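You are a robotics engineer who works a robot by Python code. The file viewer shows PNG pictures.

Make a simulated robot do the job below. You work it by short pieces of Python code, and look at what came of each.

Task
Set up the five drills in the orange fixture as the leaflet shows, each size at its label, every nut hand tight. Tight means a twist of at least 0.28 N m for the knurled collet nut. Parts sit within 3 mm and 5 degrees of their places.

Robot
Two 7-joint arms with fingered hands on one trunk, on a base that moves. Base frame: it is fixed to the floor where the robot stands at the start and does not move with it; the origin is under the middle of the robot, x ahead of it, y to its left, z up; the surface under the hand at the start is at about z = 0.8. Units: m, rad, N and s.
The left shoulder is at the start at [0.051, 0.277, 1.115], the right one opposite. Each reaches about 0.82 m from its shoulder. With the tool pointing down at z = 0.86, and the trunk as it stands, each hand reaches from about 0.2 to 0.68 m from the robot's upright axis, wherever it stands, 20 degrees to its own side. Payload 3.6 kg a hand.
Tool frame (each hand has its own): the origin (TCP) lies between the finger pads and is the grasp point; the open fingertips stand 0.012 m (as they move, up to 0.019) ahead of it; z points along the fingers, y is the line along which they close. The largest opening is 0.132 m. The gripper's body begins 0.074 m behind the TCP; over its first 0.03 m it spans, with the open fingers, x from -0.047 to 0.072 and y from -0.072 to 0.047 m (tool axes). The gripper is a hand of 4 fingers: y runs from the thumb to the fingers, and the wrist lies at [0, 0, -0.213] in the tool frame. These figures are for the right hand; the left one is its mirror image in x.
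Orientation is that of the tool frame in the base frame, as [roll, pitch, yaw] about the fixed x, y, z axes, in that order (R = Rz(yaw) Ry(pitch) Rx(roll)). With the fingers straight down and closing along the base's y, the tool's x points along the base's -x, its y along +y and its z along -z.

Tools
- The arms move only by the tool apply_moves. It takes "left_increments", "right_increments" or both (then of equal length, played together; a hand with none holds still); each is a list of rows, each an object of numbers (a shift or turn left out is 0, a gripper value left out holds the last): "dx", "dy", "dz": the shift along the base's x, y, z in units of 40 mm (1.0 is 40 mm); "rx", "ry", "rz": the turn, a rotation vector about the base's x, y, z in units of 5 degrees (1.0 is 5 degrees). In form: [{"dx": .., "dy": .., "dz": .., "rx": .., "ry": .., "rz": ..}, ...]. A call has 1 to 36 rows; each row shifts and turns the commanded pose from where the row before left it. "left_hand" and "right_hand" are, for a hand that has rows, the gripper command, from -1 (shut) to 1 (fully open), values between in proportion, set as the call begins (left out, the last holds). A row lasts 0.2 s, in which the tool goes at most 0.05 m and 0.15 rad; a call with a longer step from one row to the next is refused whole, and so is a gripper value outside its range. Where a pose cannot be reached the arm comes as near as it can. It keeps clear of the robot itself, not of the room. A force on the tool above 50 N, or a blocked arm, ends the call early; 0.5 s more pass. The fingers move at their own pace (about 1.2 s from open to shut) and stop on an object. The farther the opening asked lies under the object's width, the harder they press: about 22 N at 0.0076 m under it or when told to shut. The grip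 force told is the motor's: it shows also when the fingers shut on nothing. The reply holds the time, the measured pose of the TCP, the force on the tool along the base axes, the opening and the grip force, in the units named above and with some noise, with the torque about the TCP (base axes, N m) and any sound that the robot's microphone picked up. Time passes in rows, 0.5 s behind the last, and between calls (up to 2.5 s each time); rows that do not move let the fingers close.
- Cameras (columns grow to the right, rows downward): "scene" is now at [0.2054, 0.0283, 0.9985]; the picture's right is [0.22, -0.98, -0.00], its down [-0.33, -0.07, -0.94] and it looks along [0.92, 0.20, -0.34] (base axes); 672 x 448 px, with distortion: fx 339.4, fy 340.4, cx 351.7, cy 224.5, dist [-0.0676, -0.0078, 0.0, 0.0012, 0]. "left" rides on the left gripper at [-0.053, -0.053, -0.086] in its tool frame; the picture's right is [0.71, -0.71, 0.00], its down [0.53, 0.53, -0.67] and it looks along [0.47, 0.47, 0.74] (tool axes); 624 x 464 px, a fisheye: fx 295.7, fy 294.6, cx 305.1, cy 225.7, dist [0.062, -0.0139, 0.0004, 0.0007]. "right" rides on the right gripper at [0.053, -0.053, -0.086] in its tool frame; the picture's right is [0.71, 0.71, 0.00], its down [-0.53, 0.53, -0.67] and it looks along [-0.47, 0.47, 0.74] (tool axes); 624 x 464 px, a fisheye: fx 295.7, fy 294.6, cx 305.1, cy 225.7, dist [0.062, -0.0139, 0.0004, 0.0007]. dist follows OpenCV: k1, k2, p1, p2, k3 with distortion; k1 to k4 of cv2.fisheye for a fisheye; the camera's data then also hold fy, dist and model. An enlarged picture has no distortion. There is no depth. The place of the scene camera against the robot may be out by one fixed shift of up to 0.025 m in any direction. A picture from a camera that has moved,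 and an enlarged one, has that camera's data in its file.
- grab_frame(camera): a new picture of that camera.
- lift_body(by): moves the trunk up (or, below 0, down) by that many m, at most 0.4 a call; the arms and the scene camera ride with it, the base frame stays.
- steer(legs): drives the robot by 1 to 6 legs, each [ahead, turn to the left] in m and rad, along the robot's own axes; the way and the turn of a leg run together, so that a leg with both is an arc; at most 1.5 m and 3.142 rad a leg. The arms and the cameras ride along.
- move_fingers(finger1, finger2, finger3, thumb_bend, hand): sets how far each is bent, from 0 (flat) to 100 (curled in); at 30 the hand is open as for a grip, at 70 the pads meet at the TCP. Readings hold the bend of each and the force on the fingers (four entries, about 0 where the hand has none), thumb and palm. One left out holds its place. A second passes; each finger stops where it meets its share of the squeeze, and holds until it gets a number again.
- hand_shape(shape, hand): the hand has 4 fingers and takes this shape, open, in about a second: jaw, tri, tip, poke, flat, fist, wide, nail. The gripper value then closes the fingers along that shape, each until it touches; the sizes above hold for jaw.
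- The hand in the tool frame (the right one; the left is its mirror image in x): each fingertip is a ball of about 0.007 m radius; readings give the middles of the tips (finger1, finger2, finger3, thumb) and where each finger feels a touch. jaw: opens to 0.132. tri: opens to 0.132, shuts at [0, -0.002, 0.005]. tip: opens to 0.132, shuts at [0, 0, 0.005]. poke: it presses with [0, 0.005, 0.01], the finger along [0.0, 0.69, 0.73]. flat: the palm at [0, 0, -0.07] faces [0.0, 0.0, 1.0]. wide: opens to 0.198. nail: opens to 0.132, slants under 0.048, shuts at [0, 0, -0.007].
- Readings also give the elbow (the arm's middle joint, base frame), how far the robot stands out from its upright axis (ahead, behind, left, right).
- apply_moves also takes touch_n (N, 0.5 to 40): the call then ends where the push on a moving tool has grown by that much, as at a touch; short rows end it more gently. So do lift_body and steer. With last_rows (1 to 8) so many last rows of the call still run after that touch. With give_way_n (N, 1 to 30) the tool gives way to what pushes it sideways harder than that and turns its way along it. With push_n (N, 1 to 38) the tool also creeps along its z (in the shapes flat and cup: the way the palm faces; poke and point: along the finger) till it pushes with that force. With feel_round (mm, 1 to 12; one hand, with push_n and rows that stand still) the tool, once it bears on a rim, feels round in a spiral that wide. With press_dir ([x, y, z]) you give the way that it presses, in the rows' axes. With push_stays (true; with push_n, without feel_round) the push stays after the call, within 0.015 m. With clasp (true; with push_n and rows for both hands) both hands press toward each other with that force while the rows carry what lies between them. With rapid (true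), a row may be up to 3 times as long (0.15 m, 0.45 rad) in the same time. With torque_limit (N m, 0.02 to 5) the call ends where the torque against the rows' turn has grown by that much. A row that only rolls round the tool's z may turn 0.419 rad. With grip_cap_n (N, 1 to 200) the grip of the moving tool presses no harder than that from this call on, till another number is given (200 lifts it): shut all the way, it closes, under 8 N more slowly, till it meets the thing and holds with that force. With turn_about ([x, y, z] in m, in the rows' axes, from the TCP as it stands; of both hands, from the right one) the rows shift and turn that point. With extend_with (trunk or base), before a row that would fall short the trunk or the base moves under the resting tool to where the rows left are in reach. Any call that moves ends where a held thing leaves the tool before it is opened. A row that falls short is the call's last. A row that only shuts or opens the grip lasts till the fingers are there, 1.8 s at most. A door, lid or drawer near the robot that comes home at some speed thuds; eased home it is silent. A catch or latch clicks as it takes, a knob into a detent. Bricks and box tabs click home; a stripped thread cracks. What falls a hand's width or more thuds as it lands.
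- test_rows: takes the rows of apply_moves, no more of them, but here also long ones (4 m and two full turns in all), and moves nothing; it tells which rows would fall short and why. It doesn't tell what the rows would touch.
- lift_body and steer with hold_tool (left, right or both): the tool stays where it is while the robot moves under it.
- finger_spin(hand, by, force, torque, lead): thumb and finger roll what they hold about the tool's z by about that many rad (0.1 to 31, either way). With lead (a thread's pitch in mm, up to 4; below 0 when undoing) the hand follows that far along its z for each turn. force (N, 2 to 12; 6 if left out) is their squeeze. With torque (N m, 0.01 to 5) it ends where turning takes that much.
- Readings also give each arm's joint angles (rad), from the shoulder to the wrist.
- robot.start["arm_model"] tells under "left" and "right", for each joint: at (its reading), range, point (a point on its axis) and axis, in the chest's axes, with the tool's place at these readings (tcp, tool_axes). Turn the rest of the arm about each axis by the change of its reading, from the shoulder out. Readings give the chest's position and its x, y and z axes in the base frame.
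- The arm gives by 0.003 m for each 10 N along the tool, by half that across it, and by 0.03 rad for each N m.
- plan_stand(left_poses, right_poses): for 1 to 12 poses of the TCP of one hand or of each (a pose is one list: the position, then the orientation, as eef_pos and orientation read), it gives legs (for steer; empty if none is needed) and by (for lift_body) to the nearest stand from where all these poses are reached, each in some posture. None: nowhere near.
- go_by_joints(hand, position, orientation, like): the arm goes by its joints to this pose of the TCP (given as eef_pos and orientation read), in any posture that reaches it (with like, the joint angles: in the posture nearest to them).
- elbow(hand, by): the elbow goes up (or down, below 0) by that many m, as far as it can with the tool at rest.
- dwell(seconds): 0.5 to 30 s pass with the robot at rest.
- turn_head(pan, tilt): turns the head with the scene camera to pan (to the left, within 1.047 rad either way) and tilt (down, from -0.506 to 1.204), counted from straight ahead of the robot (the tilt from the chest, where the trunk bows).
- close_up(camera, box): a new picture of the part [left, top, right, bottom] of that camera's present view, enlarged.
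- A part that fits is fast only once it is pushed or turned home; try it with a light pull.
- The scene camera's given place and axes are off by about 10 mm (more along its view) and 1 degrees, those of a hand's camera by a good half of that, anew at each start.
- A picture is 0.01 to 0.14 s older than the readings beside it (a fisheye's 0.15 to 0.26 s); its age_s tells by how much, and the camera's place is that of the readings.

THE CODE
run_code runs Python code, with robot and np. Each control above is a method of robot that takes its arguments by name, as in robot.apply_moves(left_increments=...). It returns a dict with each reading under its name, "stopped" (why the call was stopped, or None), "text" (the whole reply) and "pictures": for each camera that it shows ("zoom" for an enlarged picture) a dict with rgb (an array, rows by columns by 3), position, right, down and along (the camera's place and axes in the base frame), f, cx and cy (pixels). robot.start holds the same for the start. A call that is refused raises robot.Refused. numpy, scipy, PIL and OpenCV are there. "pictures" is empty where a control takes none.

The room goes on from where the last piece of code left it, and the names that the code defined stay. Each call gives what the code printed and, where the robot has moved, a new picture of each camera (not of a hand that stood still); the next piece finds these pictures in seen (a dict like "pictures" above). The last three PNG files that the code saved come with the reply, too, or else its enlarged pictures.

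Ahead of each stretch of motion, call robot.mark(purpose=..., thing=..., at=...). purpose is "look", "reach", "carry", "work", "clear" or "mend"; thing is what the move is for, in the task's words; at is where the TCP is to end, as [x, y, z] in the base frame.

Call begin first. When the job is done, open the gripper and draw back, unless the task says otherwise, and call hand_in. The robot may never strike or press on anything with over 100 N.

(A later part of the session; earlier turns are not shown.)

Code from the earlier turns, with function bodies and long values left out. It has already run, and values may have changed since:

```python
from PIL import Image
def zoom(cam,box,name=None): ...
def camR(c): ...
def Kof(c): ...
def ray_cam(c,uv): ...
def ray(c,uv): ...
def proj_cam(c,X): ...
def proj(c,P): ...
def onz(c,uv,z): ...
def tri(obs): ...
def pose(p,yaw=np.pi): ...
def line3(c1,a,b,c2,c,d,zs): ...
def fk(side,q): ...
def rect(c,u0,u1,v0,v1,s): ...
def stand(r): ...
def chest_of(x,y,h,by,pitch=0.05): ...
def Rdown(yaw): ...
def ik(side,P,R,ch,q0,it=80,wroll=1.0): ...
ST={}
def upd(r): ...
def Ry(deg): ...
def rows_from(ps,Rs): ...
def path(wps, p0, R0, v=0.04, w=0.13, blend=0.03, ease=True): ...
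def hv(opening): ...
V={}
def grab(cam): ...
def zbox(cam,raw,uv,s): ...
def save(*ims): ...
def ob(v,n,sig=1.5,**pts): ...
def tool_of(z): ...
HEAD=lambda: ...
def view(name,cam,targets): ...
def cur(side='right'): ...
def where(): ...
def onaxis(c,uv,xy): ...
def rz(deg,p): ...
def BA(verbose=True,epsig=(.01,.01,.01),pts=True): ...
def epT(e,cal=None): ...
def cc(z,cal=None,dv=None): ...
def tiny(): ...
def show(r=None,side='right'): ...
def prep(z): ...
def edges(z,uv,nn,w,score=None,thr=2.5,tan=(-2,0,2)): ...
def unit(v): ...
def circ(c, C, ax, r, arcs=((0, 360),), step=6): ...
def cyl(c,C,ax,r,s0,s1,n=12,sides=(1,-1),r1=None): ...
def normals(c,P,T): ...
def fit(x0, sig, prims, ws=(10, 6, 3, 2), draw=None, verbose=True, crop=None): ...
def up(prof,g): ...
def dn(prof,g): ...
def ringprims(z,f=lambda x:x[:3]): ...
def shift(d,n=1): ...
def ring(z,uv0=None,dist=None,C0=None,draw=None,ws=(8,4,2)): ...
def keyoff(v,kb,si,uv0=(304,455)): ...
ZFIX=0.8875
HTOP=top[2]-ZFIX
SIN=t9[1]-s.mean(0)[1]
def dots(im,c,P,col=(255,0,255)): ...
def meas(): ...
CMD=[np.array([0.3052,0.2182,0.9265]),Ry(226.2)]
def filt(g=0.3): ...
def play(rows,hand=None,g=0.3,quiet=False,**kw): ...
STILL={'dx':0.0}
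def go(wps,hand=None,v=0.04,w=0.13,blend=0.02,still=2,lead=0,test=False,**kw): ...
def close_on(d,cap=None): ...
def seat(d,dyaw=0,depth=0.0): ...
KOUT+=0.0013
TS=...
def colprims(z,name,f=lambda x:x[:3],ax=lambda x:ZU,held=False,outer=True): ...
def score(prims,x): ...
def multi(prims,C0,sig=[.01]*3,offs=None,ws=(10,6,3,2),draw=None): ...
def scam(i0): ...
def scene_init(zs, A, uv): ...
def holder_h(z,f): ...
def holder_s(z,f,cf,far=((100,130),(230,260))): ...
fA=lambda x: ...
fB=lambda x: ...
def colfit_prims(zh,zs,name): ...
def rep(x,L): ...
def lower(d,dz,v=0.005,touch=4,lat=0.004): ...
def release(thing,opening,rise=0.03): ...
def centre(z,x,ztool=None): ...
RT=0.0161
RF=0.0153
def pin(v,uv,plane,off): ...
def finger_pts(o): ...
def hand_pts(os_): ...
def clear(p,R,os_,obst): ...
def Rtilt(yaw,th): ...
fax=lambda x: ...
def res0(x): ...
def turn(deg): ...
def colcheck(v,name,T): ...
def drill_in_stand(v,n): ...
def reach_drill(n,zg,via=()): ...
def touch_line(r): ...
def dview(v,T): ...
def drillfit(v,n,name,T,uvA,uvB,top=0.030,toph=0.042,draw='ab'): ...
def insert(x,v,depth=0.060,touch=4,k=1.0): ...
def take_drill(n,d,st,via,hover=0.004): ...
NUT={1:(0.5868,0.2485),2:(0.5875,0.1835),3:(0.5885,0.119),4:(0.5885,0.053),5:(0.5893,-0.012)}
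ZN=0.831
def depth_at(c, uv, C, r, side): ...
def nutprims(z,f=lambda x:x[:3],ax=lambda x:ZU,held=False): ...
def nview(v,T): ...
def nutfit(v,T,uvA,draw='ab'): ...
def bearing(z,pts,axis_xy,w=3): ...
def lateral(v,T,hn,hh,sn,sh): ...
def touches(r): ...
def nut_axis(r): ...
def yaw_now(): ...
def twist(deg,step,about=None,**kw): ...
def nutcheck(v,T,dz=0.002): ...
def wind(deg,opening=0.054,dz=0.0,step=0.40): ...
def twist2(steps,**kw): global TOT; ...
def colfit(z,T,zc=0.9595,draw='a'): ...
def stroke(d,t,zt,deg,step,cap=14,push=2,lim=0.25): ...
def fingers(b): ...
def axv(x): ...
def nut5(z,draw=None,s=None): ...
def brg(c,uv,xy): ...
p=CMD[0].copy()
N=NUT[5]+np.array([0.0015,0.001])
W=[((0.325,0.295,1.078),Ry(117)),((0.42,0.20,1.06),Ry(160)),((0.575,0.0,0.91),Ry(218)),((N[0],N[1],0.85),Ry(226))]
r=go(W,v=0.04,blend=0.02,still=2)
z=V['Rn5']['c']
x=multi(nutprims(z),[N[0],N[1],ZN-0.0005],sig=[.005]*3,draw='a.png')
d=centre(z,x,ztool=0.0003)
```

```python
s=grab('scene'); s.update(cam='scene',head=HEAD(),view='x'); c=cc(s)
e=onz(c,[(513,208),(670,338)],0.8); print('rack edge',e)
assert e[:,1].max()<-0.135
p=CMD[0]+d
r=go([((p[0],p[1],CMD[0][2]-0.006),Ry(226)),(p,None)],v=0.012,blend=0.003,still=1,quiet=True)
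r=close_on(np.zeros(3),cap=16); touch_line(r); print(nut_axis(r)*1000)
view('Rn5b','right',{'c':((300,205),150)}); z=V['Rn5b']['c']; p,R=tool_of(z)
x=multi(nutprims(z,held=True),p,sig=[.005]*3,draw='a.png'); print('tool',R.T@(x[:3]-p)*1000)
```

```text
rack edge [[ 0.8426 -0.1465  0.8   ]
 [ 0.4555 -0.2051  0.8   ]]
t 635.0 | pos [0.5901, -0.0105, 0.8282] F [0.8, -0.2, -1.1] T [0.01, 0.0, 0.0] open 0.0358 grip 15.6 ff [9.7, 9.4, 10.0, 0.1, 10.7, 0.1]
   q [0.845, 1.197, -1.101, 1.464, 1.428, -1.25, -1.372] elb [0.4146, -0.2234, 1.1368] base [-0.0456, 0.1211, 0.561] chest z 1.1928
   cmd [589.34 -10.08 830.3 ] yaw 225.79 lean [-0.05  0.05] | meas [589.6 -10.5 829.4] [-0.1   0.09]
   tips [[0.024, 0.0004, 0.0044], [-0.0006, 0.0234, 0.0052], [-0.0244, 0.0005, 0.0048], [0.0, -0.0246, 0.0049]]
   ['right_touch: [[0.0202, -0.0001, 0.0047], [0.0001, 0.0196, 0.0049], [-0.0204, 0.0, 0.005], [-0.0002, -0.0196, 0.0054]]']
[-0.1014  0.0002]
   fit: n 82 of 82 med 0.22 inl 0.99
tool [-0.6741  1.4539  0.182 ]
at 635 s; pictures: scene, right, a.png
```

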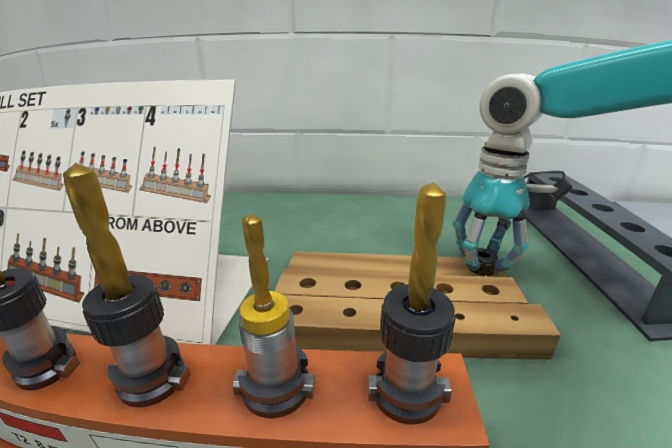

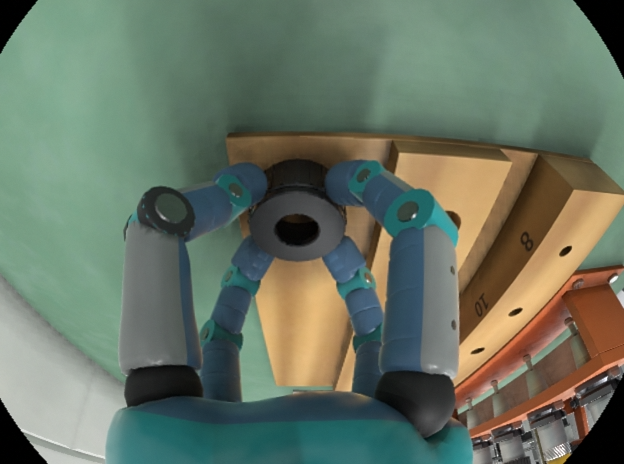

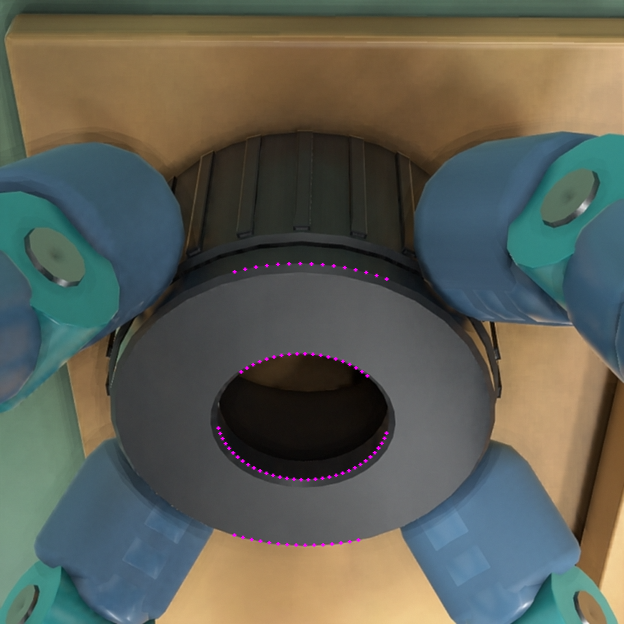

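```python
p=CMD[0].copy(); T=TS[4]+[0.0004,0.0002]
robot.mark(purpose='carry',thing='collet nut for T4',at=[T[0],T[1],0.967])
W=[((p[0],p[1],0.865),None),((0.56,0.025,0.93),Ry(242)),((0.42,0.19,1.055),Ry(300)),((0.36,0.217,1.060),Ry(322)),((T[0],T[1],1.059),Ry(338)),((T[0],T[1],1.049),Ry(340))]
go(W,v=0.04,blend=0.015,test=True)
r=go(W,v=0.04,blend=0.015,still=2); touch_line(r); print(nut_axis(r)*1000)
view('Rt4a','right',{'c':((300,180),180)}); view('St4a','scene',{'c':((*T,1.02),130)})
z=V['Rt4a']['c']; p,R=tool_of(z); xn=multi(nutprims(z,held=True),p,sig=[.005]*3); print('tool',R.T@(xn-p)*1000)
xc=colfit(z,xn[:2],draw='a'); print('collet',xc*1000,'need',(xc[:2]-xn[:2])*1000); Image.fromarray(V['St4a']['c']['rgb']).save('b.png')
```

```text
19 rows: every row is in reach
t 639.1 | pos [0.3073, 0.2215, 1.0483] F [0.2, -0.4, -1.3] T [-0.01, 0.01, 0.0] open 0.0359 grip 15.7 ff [13.5, 13.9, 13.7, 0.0, 14.9, 0.0]
   q [1.405, 0.721, -1.042, 2.075, 1.627, -1.744, -2.168] elb [0.4452, -0.0278, 1.2103] base [-0.0456, 0.1211, 0.561] chest z 1.1983
   cmd [ 306.23  220.25 1048.84] yaw 339.94 lean [-0.04  0.06] | meas [ 306.3  220.6 1048.5] [-0.13  0.21]
   ['right_touch: [[0.0208, 0.0006, 0.0046], [-0.0002, 0.02, 0.0053], [-0.0198, 0.0001, 0.0055], [0.0012, -0.0192, 0.0046]]']
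[0.4994 0.3997]
   fit: n 68 of 82 med 0.24 inl 0.99
tool [-0.3971  1.5172 -1.5082]
   fit: n 55 of 55 med 0.12 inl 0.93
collet [305.7243 218.887   13.5443] need [1.3215 0.4536]
at 639 s; pictures: scene, right, a.png, b.png
```

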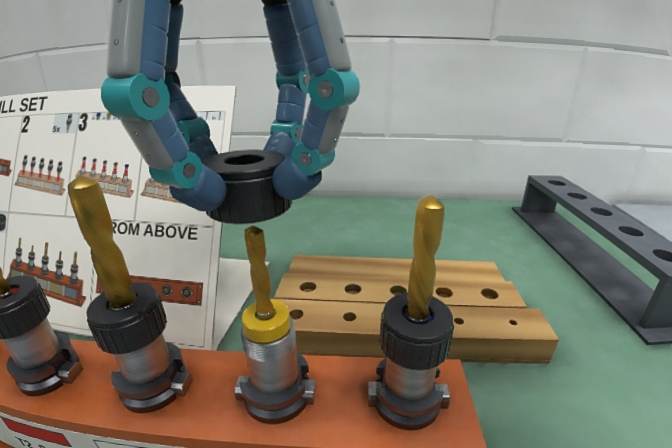

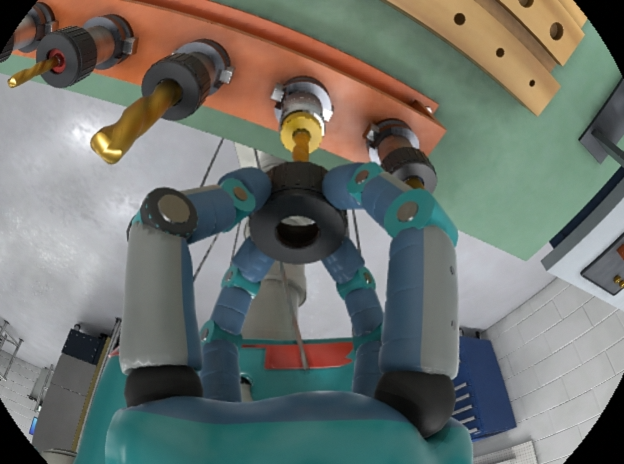

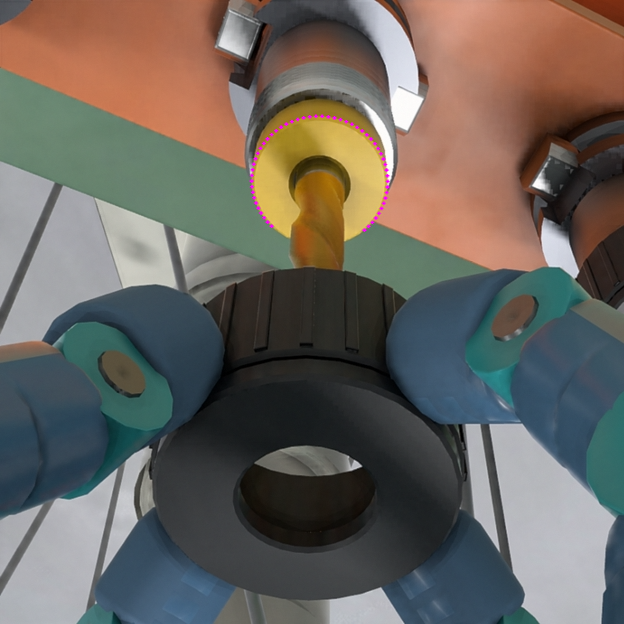

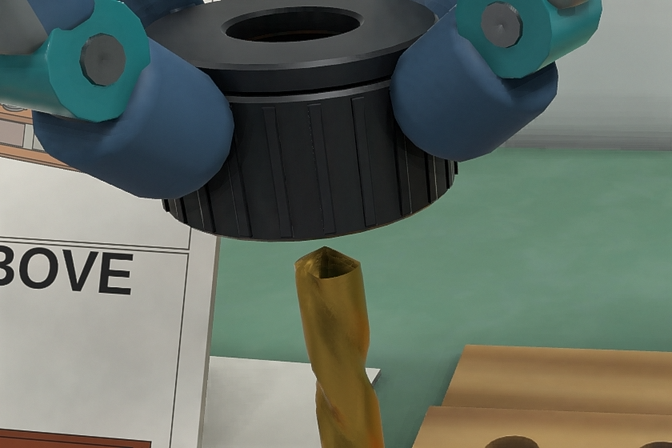

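```python
p=CMD[0]+[0.0007,0.0002,0]
r=go([((p[0],p[1],0.9860),Ry(4))],v=0.008,still=2,touch_n=3); touch_line(r)
nview('t4b',TS[4])
```

```text
t 643.1 | pos [0.3061, 0.2205, 0.9853] F [-0.3, 0.8, -0.6] T [-0.01, 0.0, 0.0] open 0.036 grip 15.8 ff [13.6, 13.9, 13.9, 0.0, 14.9, 0.0]
   q [1.304, 0.698, -1.143, 2.084, 1.473, -1.67, -2.602] elb [0.4427, -0.0316, 1.1753] base [-0.0456, 0.1211, 0.561] chest z 1.1983
   cmd [306.58 220.4  986.15] yaw 3.97 lean [ 0.03 -0.01] | meas [305.7 220.3 986.5] [ 0.12 -0.02]
   ['right_touch: [[0.019, -0.0002, 0.0049], [-0.0008, 0.0208, 0.0051], [-0.0201, 0.0002, 0.005], [0.0001, -0.0201, 0.0048]]']
at 643 s; pictures: scene, right, a.png, b.png
```

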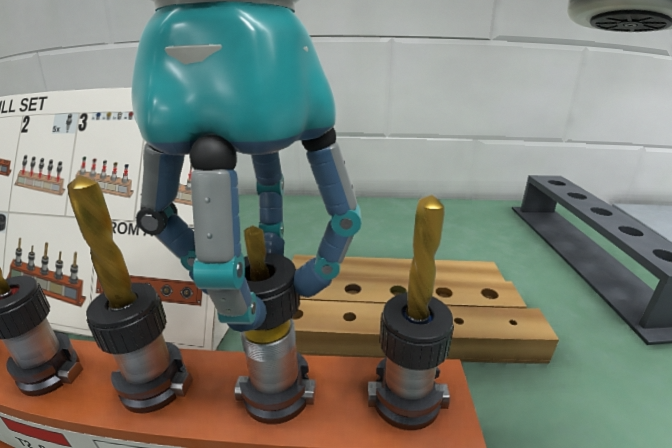

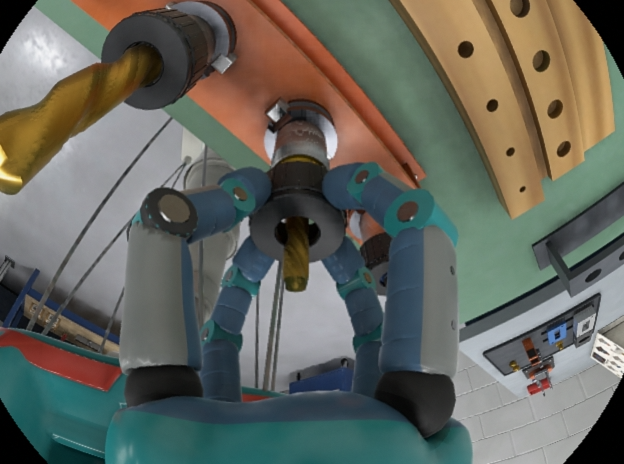

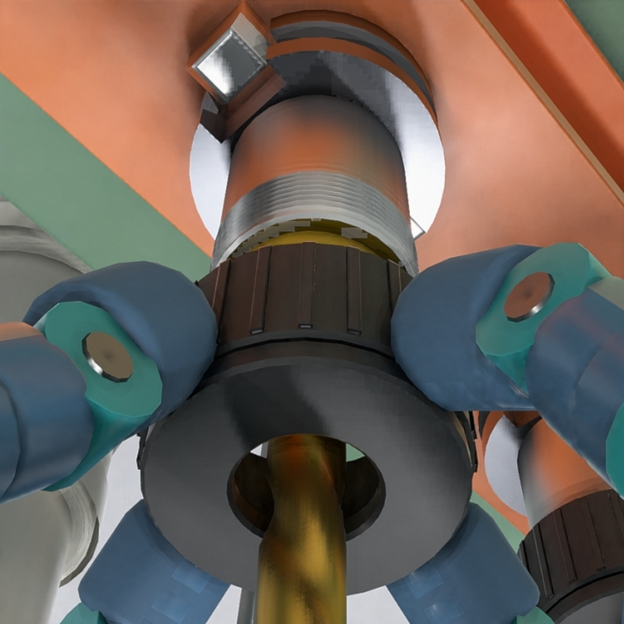

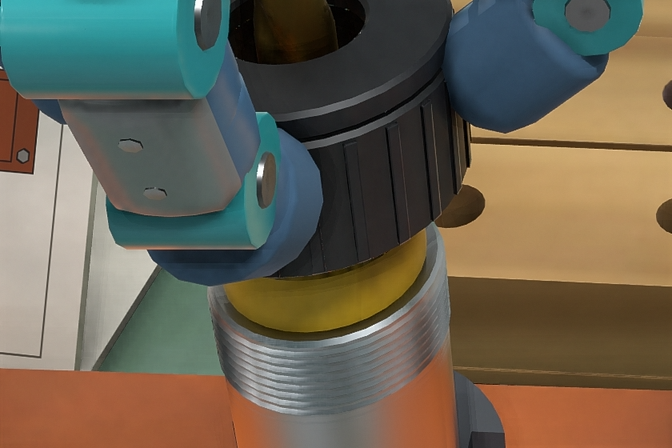

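```python
r=lower(np.array([0.0001,0.0]),-0.023,v=0.005,touch=3.5); touch_line(r)
assert r['stopped'] and ST['right_eef_pos'][2]<0.9695
robot.mark(purpose='work',thing='collet nut on T4',at=[0.3063,0.2203,0.962])
r=upd(robot.elbow(hand='right',by=round(1.265-ST['right_elbow'][2],3))); show(r); filt(0.3)
nview('t4c',TS[4])
```

```text
t 645.2 | pos [0.3064, 0.22, 0.9667] F [-0.1, -0.6, 0.1] T [0.02, -0.01, 0.04] open 0.0357 grip 15.7 ff [14.4, 14.7, 14.2, 0.1, 14.7, 0.1]
   q [1.271, 0.689, -1.175, 2.077, 1.424, -1.644, -2.611] elb [0.4413, -0.0324, 1.1635] base [-0.0456, 0.1211, 0.561] chest z 1.1983
   >> ["stopped in row 7 (right hand): the force on the tool changed by as much as was asked; the commanded pose now lies on the row's line, as far along as the tool got"]
   cmd [306.63 220.35 967.28] yaw 3.96 lean [0.06 0.  ] | meas [306.5 220.2 967.3] [0.12 0.03]
   ['right_touch: [[0.0193, -0.0011, 0.0044], [-0.0002, 0.0204, 0.0044], [-0.0202, 0.0009, 0.0042], [-0.0001, -0.0199, 0.0054]]']
t 646.4 | pos [0.3064, 0.2199, 0.9667] F [0.6, -1.5, -0.2] T [0.0, 0.02, -0.03] open 0.0359 grip 15.7 ff [14.3, 14.7, 14.1, 0.1, 14.8, 0.0]
   q [1.6, 0.761, -1.538, 2.082, 1.585, -1.3, -2.588] elb [0.4422, -0.0216, 1.2569] base [-0.0456, 0.1211, 0.561] chest z 1.1976
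at 646 s; pictures: scene, right, a.png, b.png
```

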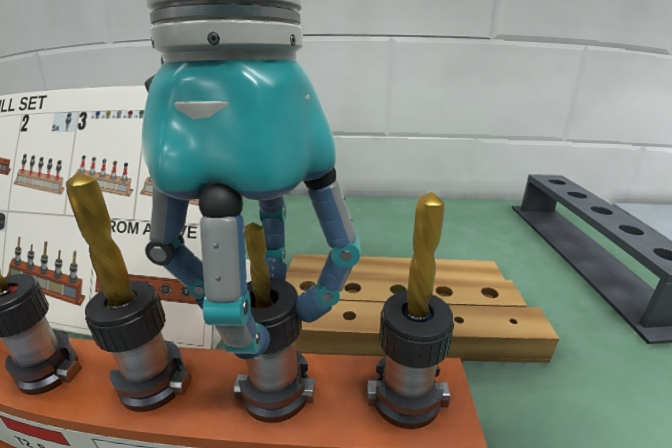

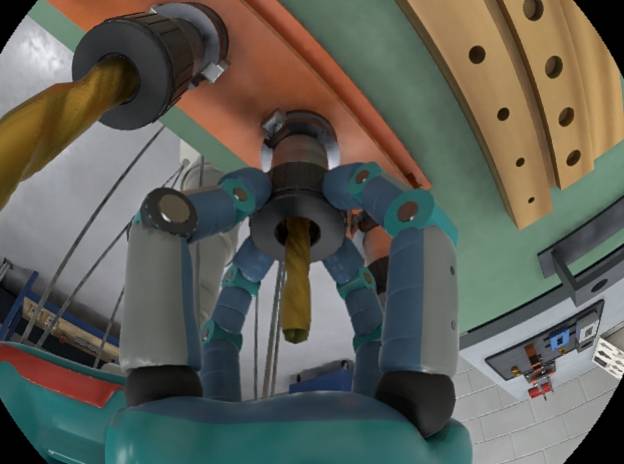

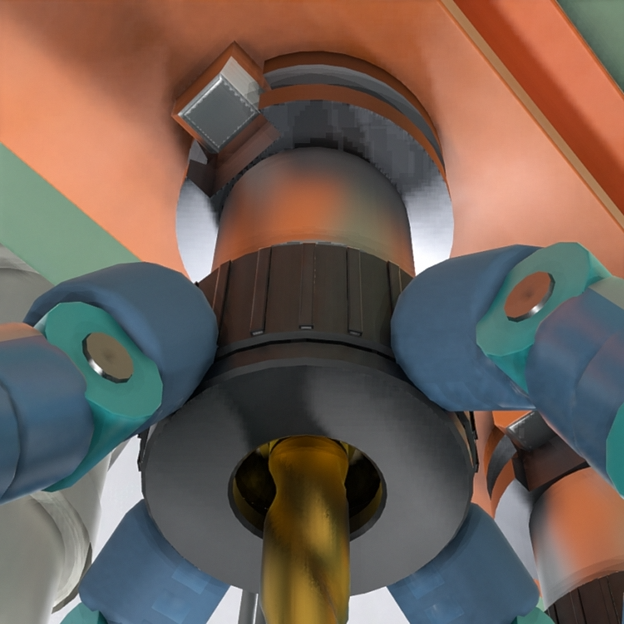

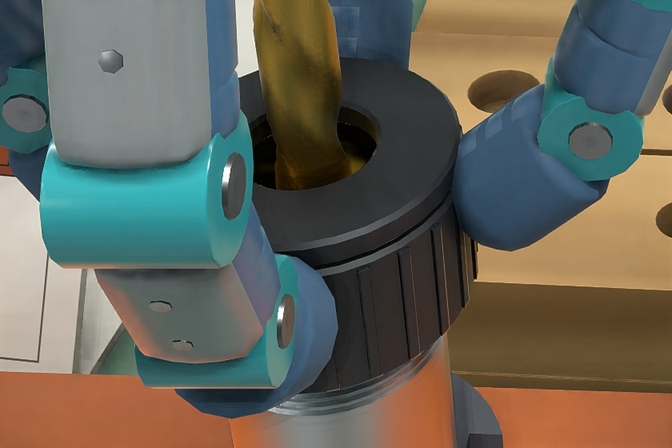

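```python
TOT=0
r=twist2([np.radians(302)/26]*26,push_n=4,torque_limit=0.25); touch_line(r)
view('S4cam','scene',{'c':((150,170),200)}); Image.fromarray(V['S4cam']['c']['rgb']).save('c.png')
if not r['stopped']:
    r=wind(302,dz=0.002); d,t=nutcheck('t4d',TS[4],dz=0)
```

```text
t 652.1 | pos [0.3056, 0.2202, 0.9645] F [-2.0, -1.4, 1.9] T [-0.04, 0.02, 0.03] open 0.0358 grip 15.6 ff [14.4, 15.1, 15.9, 0.1, 15.9, 0.1]
   q [1.494, 0.754, -1.424, 2.079, 1.539, -1.4, 2.683] elb [0.446, -0.0274, 1.2269] base [-0.0456, 0.1211, 0.561] chest z 1.1971
   turned -302.0 TOT 302 yaw 61.4 dz -2.02 meas [305.4 219.8 965.3]
   ['right_touch: [[0.02, -0.0003, 0.0051], [-0.0002, 0.0204, 0.0044], [-0.0199, -0.0006, 0.0055], [-0.0003, -0.0201, 0.0047]]']
t 656.6 | pos [0.3062, 0.2204, 0.9649] F [0.0, 0.0, -0.5] T [-0.02, 0.01, 0.03] open 0.054 grip 0.2 ff [0.0, 0.1, 0.1, 0.0, 0.0, 0.0]
   q [1.518, 0.75, -1.452, 2.079, 1.543, -1.384, -2.585] elb [0.4476, -0.0275, 1.2347] base [-0.0456, 0.1211, 0.561] chest z 1.1985
   cmd [306.23 220.16 967.27] yaw 3.8 lean [-0.09  0.06] | meas [306.4 220.4 965.7] [ 0.27 -0.2 ]
   fit: n 72 of 98 med 0.26 inl 0.94
[305.5682 218.614  965.6941] tool [-1.1902  1.8089 -0.1016]
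corr [-0.0698 -0.3142  0.0002]
at 657 s; pictures: scene, right, c.png, a.png, b.png
```

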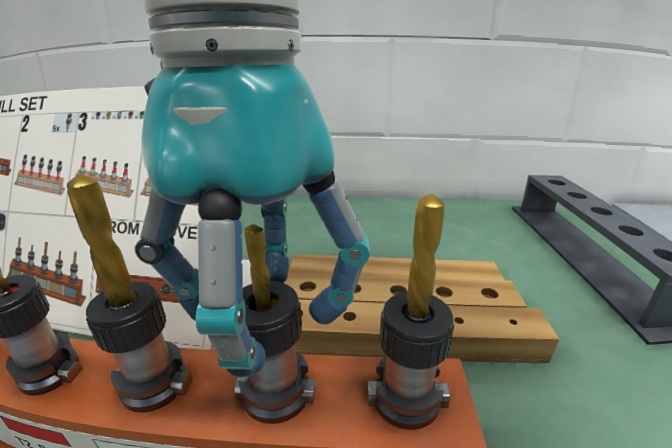

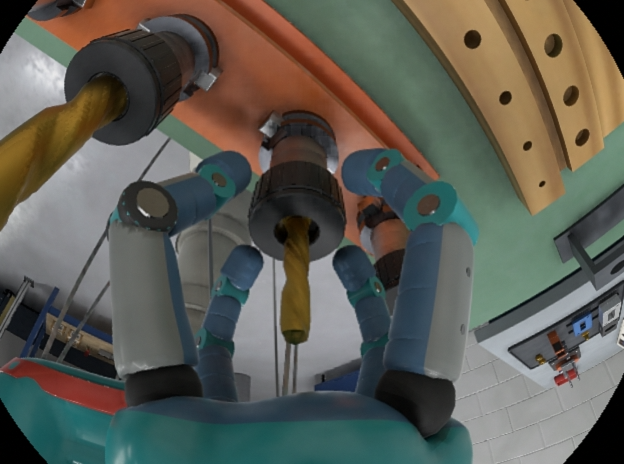

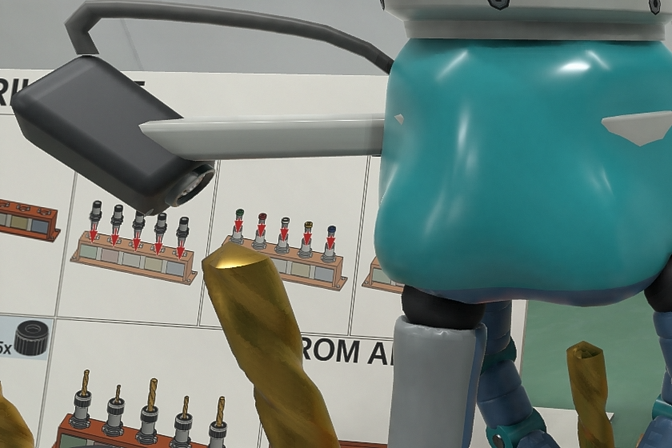

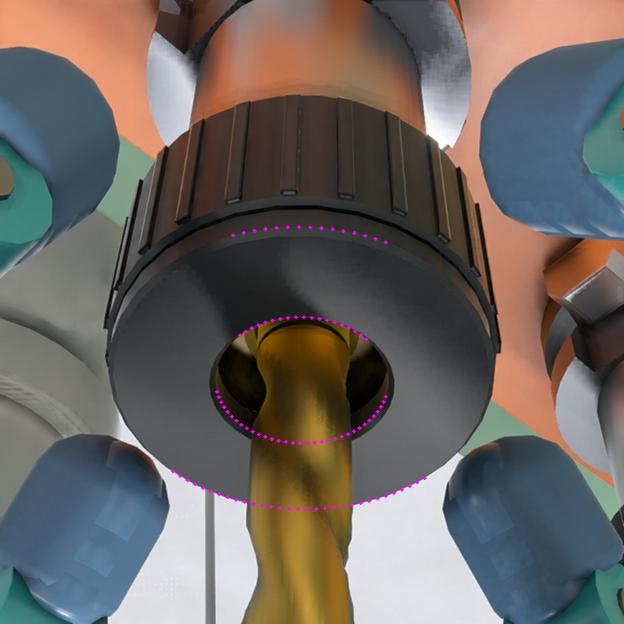

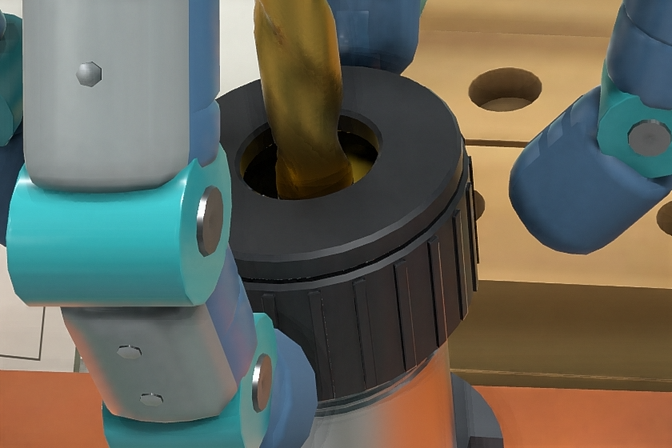

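```python
for k in ('e','f'):
    r=stroke(d if np.linalg.norm(d[:2])>0.0008 else d*0,t,0.0008 if abs(t[2]-0.0008)>0.0008 else None,300,0.25)
    if r['stopped'] or ST['right_elbow'][2]<1.10 or np.linalg.norm(nut_axis(r))>0.0025: print('halt'); break
    r=wind(300,dz=0.002); d,t=nutcheck('t4'+k,TS[4],dz=0)
    if r['stopped'] or np.linalg.norm(d[:2])>0.003: print('halt'); break
```

```text
t 658.2 | pos [0.3055, 0.2205, 0.9646] F [0.5, 0.2, -0.6] T [0.01, -0.03, 0.0] open 0.0367 grip 9.6 ff [7.8, 8.0, 8.5, 0.0, 9.8, 0.0]
   q [1.543, 0.756, -1.463, 2.084, 1.56, -1.372, -2.578] elb [0.443, -0.0236, 1.2393] base [-0.0456, 0.1211, 0.561] chest z 1.1948
   cmd [306.17 220.18 967.42] yaw 3.71 lean [ 0.01 -0.02] | meas [306.  220.2 965.7] [ 0.25 -0.19]
   tips [[0.0238, 0.0004, 0.0045], [0.0, 0.0245, 0.0047], [-0.0237, -0.0002, 0.005], [-0.0002, -0.024, 0.0045]]
   axis [ 0.3538 -0.3085]
t 662.9 | pos [0.3058, 0.2207, 0.9635] F [-2.0, -2.4, 1.7] T [0.04, 0.08, 0.03] open 0.0364 grip 14.1 ff [11.4, 12.1, 13.3, 0.0, 13.6, 0.0]
   q [1.412, 0.735, -1.323, 2.08, 1.501, -1.499, 2.649] elb [0.4458, -0.032, 1.203] base [-0.0456, 0.1211, 0.561] chest z 1.1948
   turned -300.0 TOT 602 yaw 63.4 dz -0.55 meas [305.4 220.7 965.1]
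t 667.4 | pos [0.3066, 0.2205, 0.9659] F [-0.6, -0.1, 0.1] T [0.02, 0.02, -0.03] open 0.0525 grip 0.1 ff [0.0, 0.0, 0.0, 0.0, 0.1, 0.1]
   q [1.487, 0.752, -1.388, 2.08, 1.55, -1.438, -2.59] elb [0.4465, -0.0301, 1.2181] base [-0.0456, 0.1211, 0.561] chest z 1.1903
   cmd [305.93 220.34 967.13] yaw 3.63 lean [ 0.   -0.02] | meas [306.2 219.8 966.6] [-0.18 -0.24]
   fit: n 72 of 98 med 0.24 inl 0.93
[305.7106 217.2901 965.2158] tool [-0.2505  1.8541  1.1067]
corr [ 0.8702 -0.2997 -0.0011]
t 669.0 | pos [0.3059, 0.2203, 0.9651] F [0.7, -1.4, -0.4] T [-0.01, -0.05, -0.03] open 0.0342 grip 9.5 ff [9.7, 9.5, 8.9, 0.1, 8.6, 0.0]
   q [1.487, 0.754, -1.388, 2.082, 1.548, -1.438, -2.585] elb [0.4488, -0.0285, 1.2174] base [-0.0456, 0.1211, 0.561] chest z 1.1903
   cmd [306.4  220.16 966.83] yaw 3.55 lean [-0.06 -0.08] | meas [306.1 220.2 966.1] [-0.19 -0.22]
   tips [[0.0239, 0.0004, 0.0061], [0.0006, 0.0236, 0.0051], [-0.0242, -0.0001, 0.0048], [-0.0004, -0.0244, 0.0049]]
   axis [-0.2022  0.1994]
t 673.7 | pos [0.3057, 0.2204, 0.9626] F [-1.1, -1.7, 2.4] T [0.02, -0.02, 0.05] open 0.0353 grip 14.2 ff [13.1, 13.6, 13.7, 0.0, 13.0, 0.0]
   q [1.339, 0.716, -1.229, 2.079, 1.471, -1.588, 2.637] elb [0.4487, -0.0306, 1.177] base [-0.0456, 0.1211, 0.561] chest z 1.1903
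   turned -300.0 TOT 902 yaw 63.7 dz -2.35 meas [305.4 219.8 963.8]
t 678.2 | pos [0.3055, 0.2219, 0.9658] F [-0.2, -0.7, -0.1] T [0.04, -0.03, 0.02] open 0.0534 grip 0.1 ff [0.1, 0.0, 0.1, 0.0, 0.1, 0.0]
   q [1.435, 0.735, -1.34, 2.077, 1.513, -1.489, -2.592] elb [0.4494, -0.0288, 1.2081] base [-0.0456, 0.1211, 0.561] chest z 1.1942
   cmd [306.11 220.06 965.78] yaw 3.61 lean [ 0.01 -0.05] | meas [305.6 221.5 965.9] [ 0.2  -0.28]
   fit: n 74 of 98 med 0.24 inl 0.93
[305.0131 218.4149 962.7032] tool [-0.9502  2.5276  2.2288]
corr [ 0.218  -1.0153  0.0064]
at 678 s; pictures: scene, a.png, b.png
```

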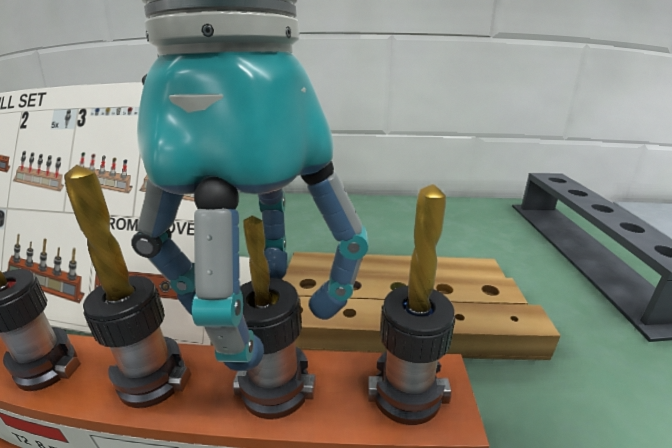

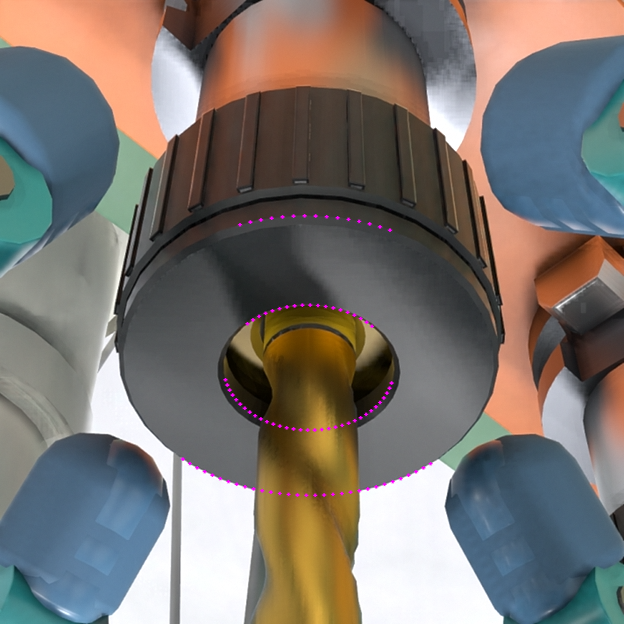

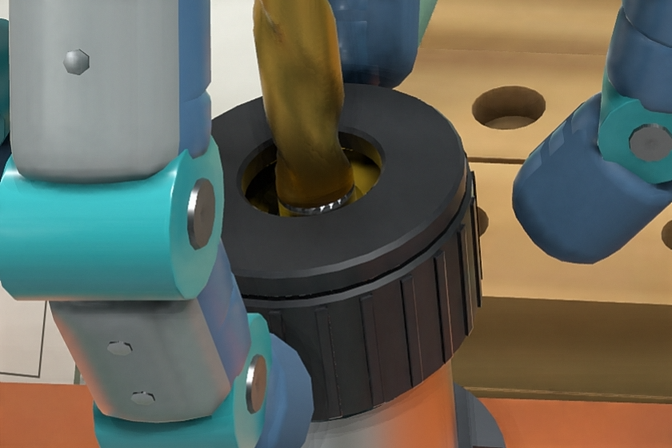

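```python
r=stroke(d,t,0.0013,300,0.22)
if not r['stopped'] and ST['right_elbow'][2]>1.09:
    r=wind(300,dz=0.0015); d,t=nutcheck('t4g',TS[4],dz=0)
```

```text
t 680.0 | pos [0.3062, 0.2197, 0.9629] F [0.0, -1.2, 0.1] T [-0.01, 0.02, 0.0] open 0.0358 grip 14.1 ff [12.7, 12.8, 12.5, 0.0, 12.8, 0.1]
   q [1.429, 0.738, -1.34, 2.08, 1.51, -1.487, -2.588] elb [0.4438, -0.0338, 1.2032] base [-0.0456, 0.1211, 0.561] chest z 1.1942
   cmd [306.36 219.45 964.76] yaw 3.61 lean [ 0.08 -0.13] | meas [306.6 219.7 964.5] [ 0.24 -0.3 ]
   tips [[0.0229, 0.0006, 0.0056], [0.0001, 0.0217, 0.0051], [-0.0243, 0.0, 0.0051], [0.0002, -0.0241, 0.0046]]
   axis [-1.2597  0.0174]
t 685.3 | pos [0.3068, 0.2204, 0.9623] F [1.2, 2.9, 2.4] T [-0.02, -0.02, 0.07] open 0.0361 grip 14.1 ff [14.0, 13.6, 12.4, 0.1, 14.2, 0.1]
   q [1.223, 0.672, -1.117, 2.079, 1.4, -1.698, 2.62] elb [0.4412, -0.0357, 1.1454] base [-0.0456, 0.1211, 0.561] chest z 1.1942
   turned -300.0 TOT 1202 yaw 63.6 dz -2.04 meas [305.9 220.5 962.5]
t 690.0 | pos [0.3072, 0.22, 0.9625] F [-0.7, 0.0, -0.3] T [-0.03, -0.01, 0.02] open 0.0536 grip 0.0 ff [0.0, 0.0, 0.0, 0.0, 0.0, 0.1]
   q [1.395, 0.735, -1.304, 2.082, 1.489, -1.517, -2.594] elb [0.4463, -0.0367, 1.1974] base [-0.0456, 0.1211, 0.561] chest z 1.1922
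   cmd [306.21 219.78 964.  ] yaw 3.62 lean [0.1  0.05] | meas [306.8 219.4 962.7] [ 0.15 -0.01]
   fit: n 73 of 98 med 0.22 inl 0.93
[304.7229 217.6337 961.8728] tool [-1.7227  1.1335  0.0625]
corr [-0.645   0.3258 -0.0012]
at 690 s; pictures: scene, a.png, b.png
```

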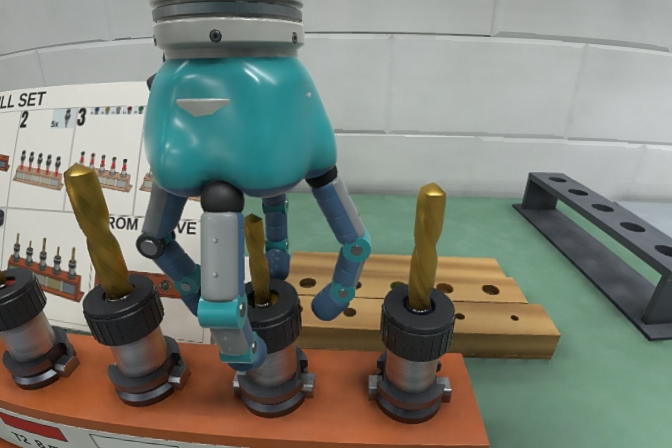

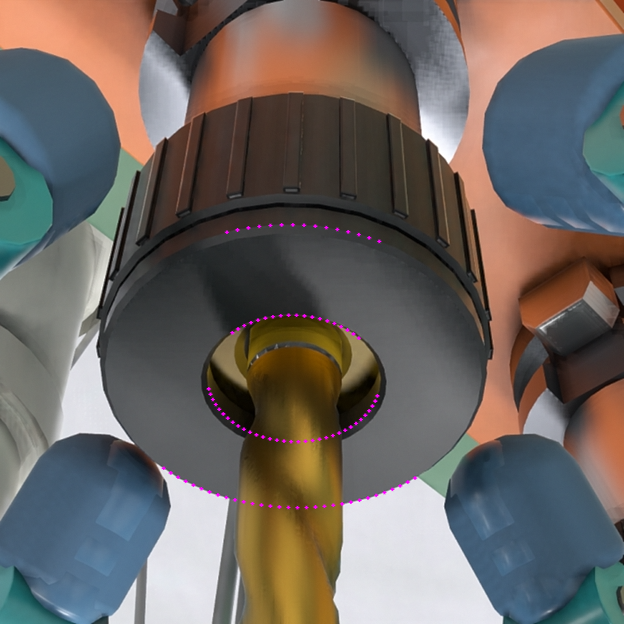

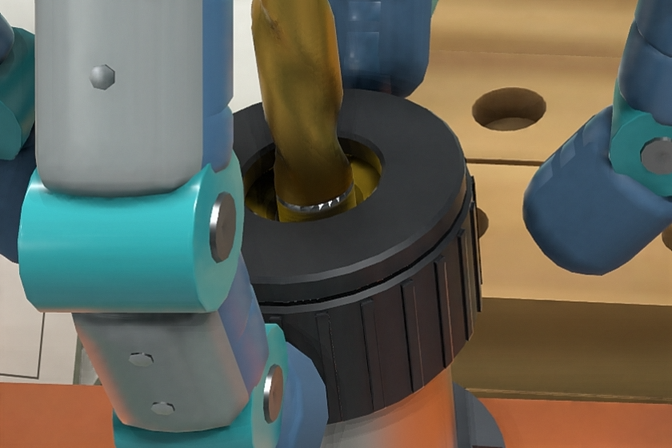

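```python
r=close_on(np.array([-0.0005,0.0003,0.001]),cap=15); print(nut_axis(r)*1000)
assert sorted(ST['right_finger forces'])[-4]>2
r=twist2([0.19]*17+[0.105]*19,push_n=2,torque_limit=0.28); touch_line(r)
if r['stopped'] and TOT>1440:
    lim=round(float(np.clip(0.54-ST['right_ft_torque'][2],0.15,0.4)),2)
    r=twist2([0.025]*14,torque_limit=lim); touch_line(r)
tiny()
```

```text
t 691.8 | pos [0.3074, 0.2211, 0.9624] F [0.4, 1.1, -0.4] T [0.0, 0.0, 0.0] open 0.0359 grip 14.4 ff [14.5, 13.1, 13.4, 0.0, 14.1, 0.1]
   q [1.395, 0.733, -1.304, 2.082, 1.491, -1.518, -2.588] elb [0.4463, -0.0367, 1.1974] base [-0.0456, 0.1211, 0.561] chest z 1.1922
   cmd [305.9  220.37 964.27] yaw 3.61 lean [0.11 0.02] | meas [306.3 221.1 962.5] [ 0.14 -0.03]
   tips [[0.0231, 0.0007, 0.0049], [0.0, 0.0238, 0.0056], [-0.0239, -0.0002, 0.0049], [-0.0005, -0.023, 0.0053]]
[-0.9341  0.1513]
t 699.4 | pos [0.3058, 0.2219, 0.9609] F [-2.6, 1.0, 2.4] T [-0.01, 0.01, 0.15] open 0.0363 grip 15.0 ff [14.4, 13.4, 13.5, 0.1, 14.5, 0.1]
   q [1.187, 0.654, -1.073, 2.079, 1.377, -1.74, 2.328] elb [0.436, -0.0355, 1.1323] base [-0.0456, 0.1211, 0.561] chest z 1.1922
   >> ['stopped in row 34 (right hand): the torque grew by the amount asked; the commanded pose is now the measured one']
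   turned -283.7 TOT 1486 yaw 79.9 dz -1.38 meas [306.1 221.3 961.2]
   ['right_touch: [[0.0188, 0.0001, 0.005], [-0.0003, 0.0201, 0.0046], [-0.021, 0.0001, 0.005], [0.0, -0.0205, 0.0048]]']
t 704.2 | pos [0.3057, 0.2221, 0.9608] F [0.2, -0.5, 3.4] T [0.0, -0.01, 0.38] open 0.0363 grip 14.8 ff [14.2, 14.6, 14.1, 0.0, 14.0, 0.0]
   q [1.176, 0.644, -1.063, 2.075, 1.372, -1.756, 2.519] elb [0.4375, -0.0305, 1.128] base [-0.0456, 0.1211, 0.561] chest z 1.1922
   >> ['stopped in row 10 (right hand): the torque grew by the amount asked; the commanded pose is now the measured one']
   turned -11.1 TOT 1497 yaw 68.8 dz 0.1 meas [305.5 221.3 961.3]
   ['right_touch: [[0.0189, -0.0007, 0.0054], [0.0001, 0.0197, 0.0052], [-0.0214, -0.0006, 0.0039], [-0.0001, -0.0201, 0.0048]]']
at 704 s; pictures: scene, right, t.png
```

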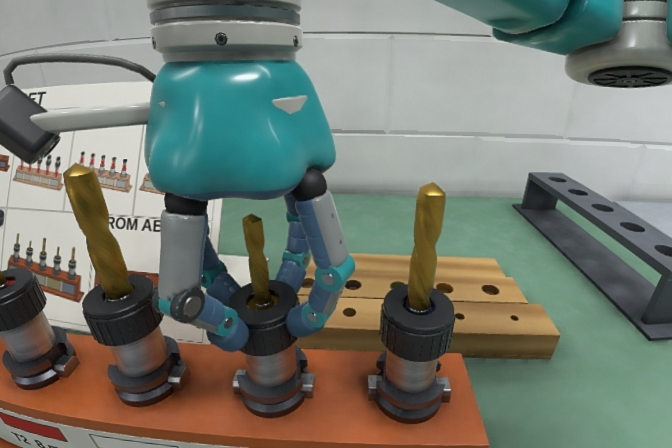

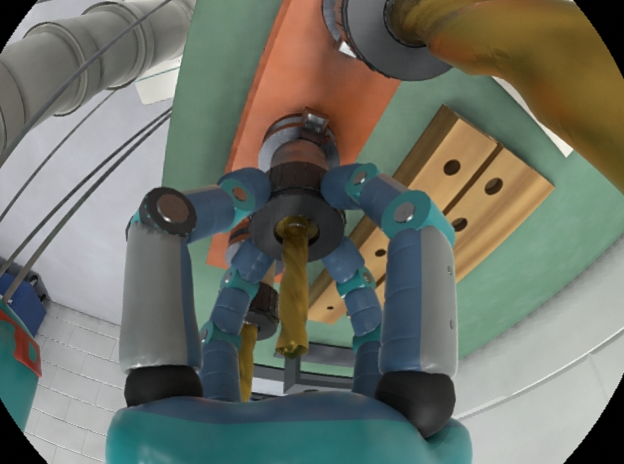

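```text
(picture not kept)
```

```python
r=play([dict(rz=-1.25/5)]*2+[STILL,STILL,STILL],torque_limit=0.3); tiny()
```

```text
t 706.5 | pos [0.3059, 0.2222, 0.961] F [-1.8, -0.5, -0.3] T [0.0, 0.02, 0.56] open 0.0363 grip 15.2 ff [14.1, 14.2, 14.5, 0.0, 14.9, 0.1]
   q [1.175, 0.644, -1.059, 2.073, 1.372, -1.759, 2.553] elb [0.4379, -0.0322, 1.1303] base [-0.0456, 0.1211, 0.561] chest z 1.1922
   cmd [305.91 221.15 961.41] yaw 66.43 lean [-0.06  0.2 ] | meas [306.1 221.8 961.8] [-0.18  0.13]
at 707 s; pictures: scene, t.png
```

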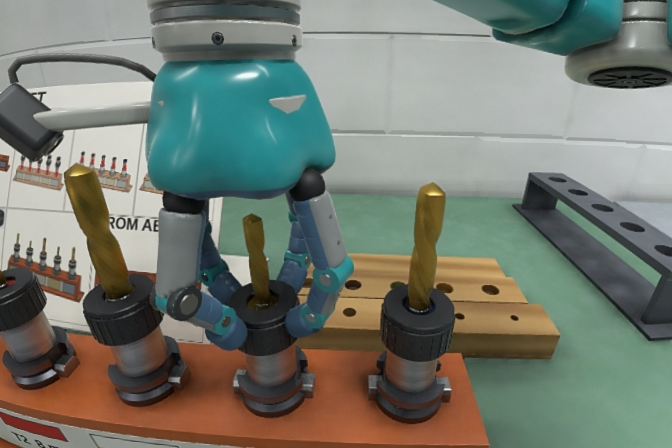

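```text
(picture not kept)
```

```python
p=CMD[0].copy()
robot.mark(purpose='clear',thing='collet nut on T4',at=[0.35,0.24,1.17])
r=go([((p[0],p[1]-0.0005,1.065),Ry(100))],hand=hv(0.060),lead=2,v=0.03,blend=0.006,still=0,quiet=True); show(r)
assert not r['stopped']
W=[((0.315,0.224,1.11),Ry(115)),((0.35,0.24,1.17),Ry(135))]
go(W,v=0.035,test=True)
r=go(W,hand=1,v=0.035,still=2)
view('F1','scene',{'a':((110,330),230),'b':((345,320),260)}); save(V['F1']['a'],V['F1']['b'])
```

```text
t 709.2 | pos [0.3072, 0.2203, 1.0651] F [-0.2, 0.0, 0.6] T [0.02, 0.02, 0.01] open 0.0596 grip 0.0 ff [0.0, 0.0, 0.0, 0.0, 0.0, 0.1]
   q [1.504, 0.763, -1.073, 2.065, 1.716, -1.705, 2.018] elb [0.448, -0.0303, 1.236] base [-0.0456, 0.1211, 0.561] chest z 1.1935
8 rows: every row is in reach
t 710.9 | pos [0.3498, 0.2411, 1.1685] F [0.0, -0.8, -0.4] T [0.03, 0.02, 0.03] open 0.1312 grip 0.0 ff [0.1, 0.0, 0.0, 0.0, 0.0, 0.0]
   q [1.759, 0.812, -1.094, 1.77, 1.923, -1.782, 1.189] elb [0.4274, -0.0294, 1.3105] base [-0.0456, 0.1211, 0.561] chest z 1.1936
   cmd [ 349.69  240.11 1169.89] yaw 134.78 lean [-0.08  0.02] | meas [ 349.   240.4 1169.6] [-0.28  0.08]
at 711 s; pictures: scene, right, a.png, b.png
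```

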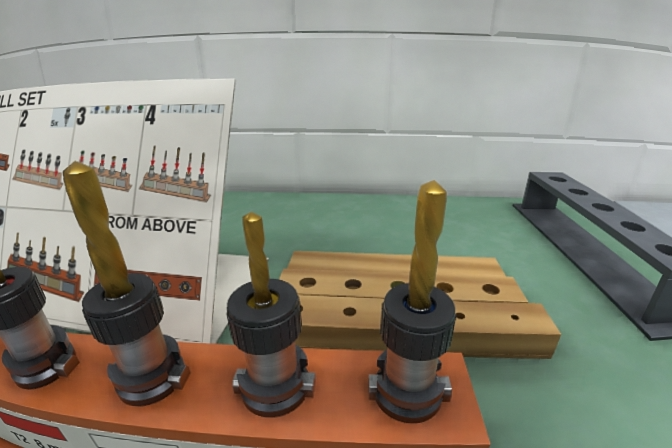

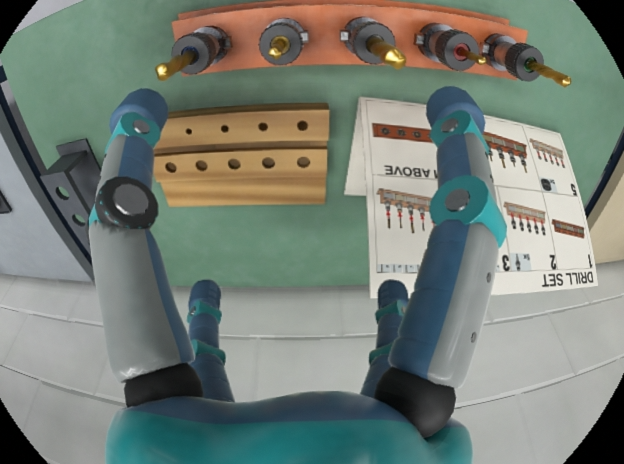

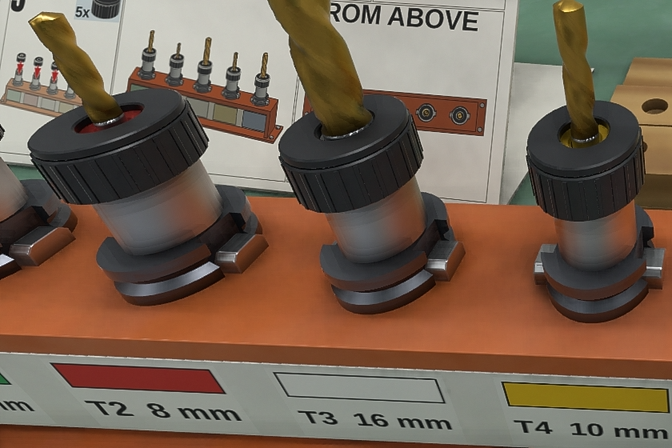

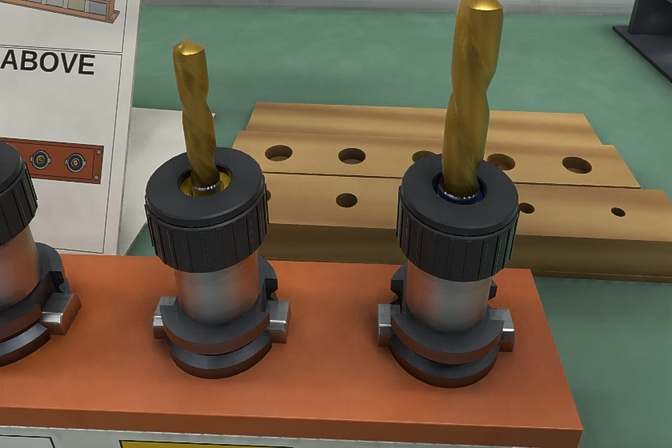

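```python
view('F2','right',{i:((*TS[i],0.93),84) for i in range(1,6)})
ims=[V['F2'][i]['rgb'] for i in range(1,6) if i in V['F2']]; print([m.shape for m in ims])
def pad(m,h,w): o=np.zeros((h,w,3),np.uint8); o[:m.shape[0],:m.shape[1]]=m; return o
h=max(m.shape[0] for m in ims); w=max(m.shape[1] for m in ims); ims=[pad(m,h,w) for m in ims]
save(np.hstack(ims[:2]),np.hstack(ims[2:4]),ims[4])
print(RF,RT,KOUT,SIN,HTOP,ZFIX)
```

```text
[(624, 624, 3), (624, 624, 3), (624, 624, 3), (624, 624, 3), (624, 624, 3)]
0.0153 0.0161 0.026425718055142922 0.015961397384271034 0.06322120947986143 0.8875
at 711 s; pictures: a.png, b.png, c.png
```

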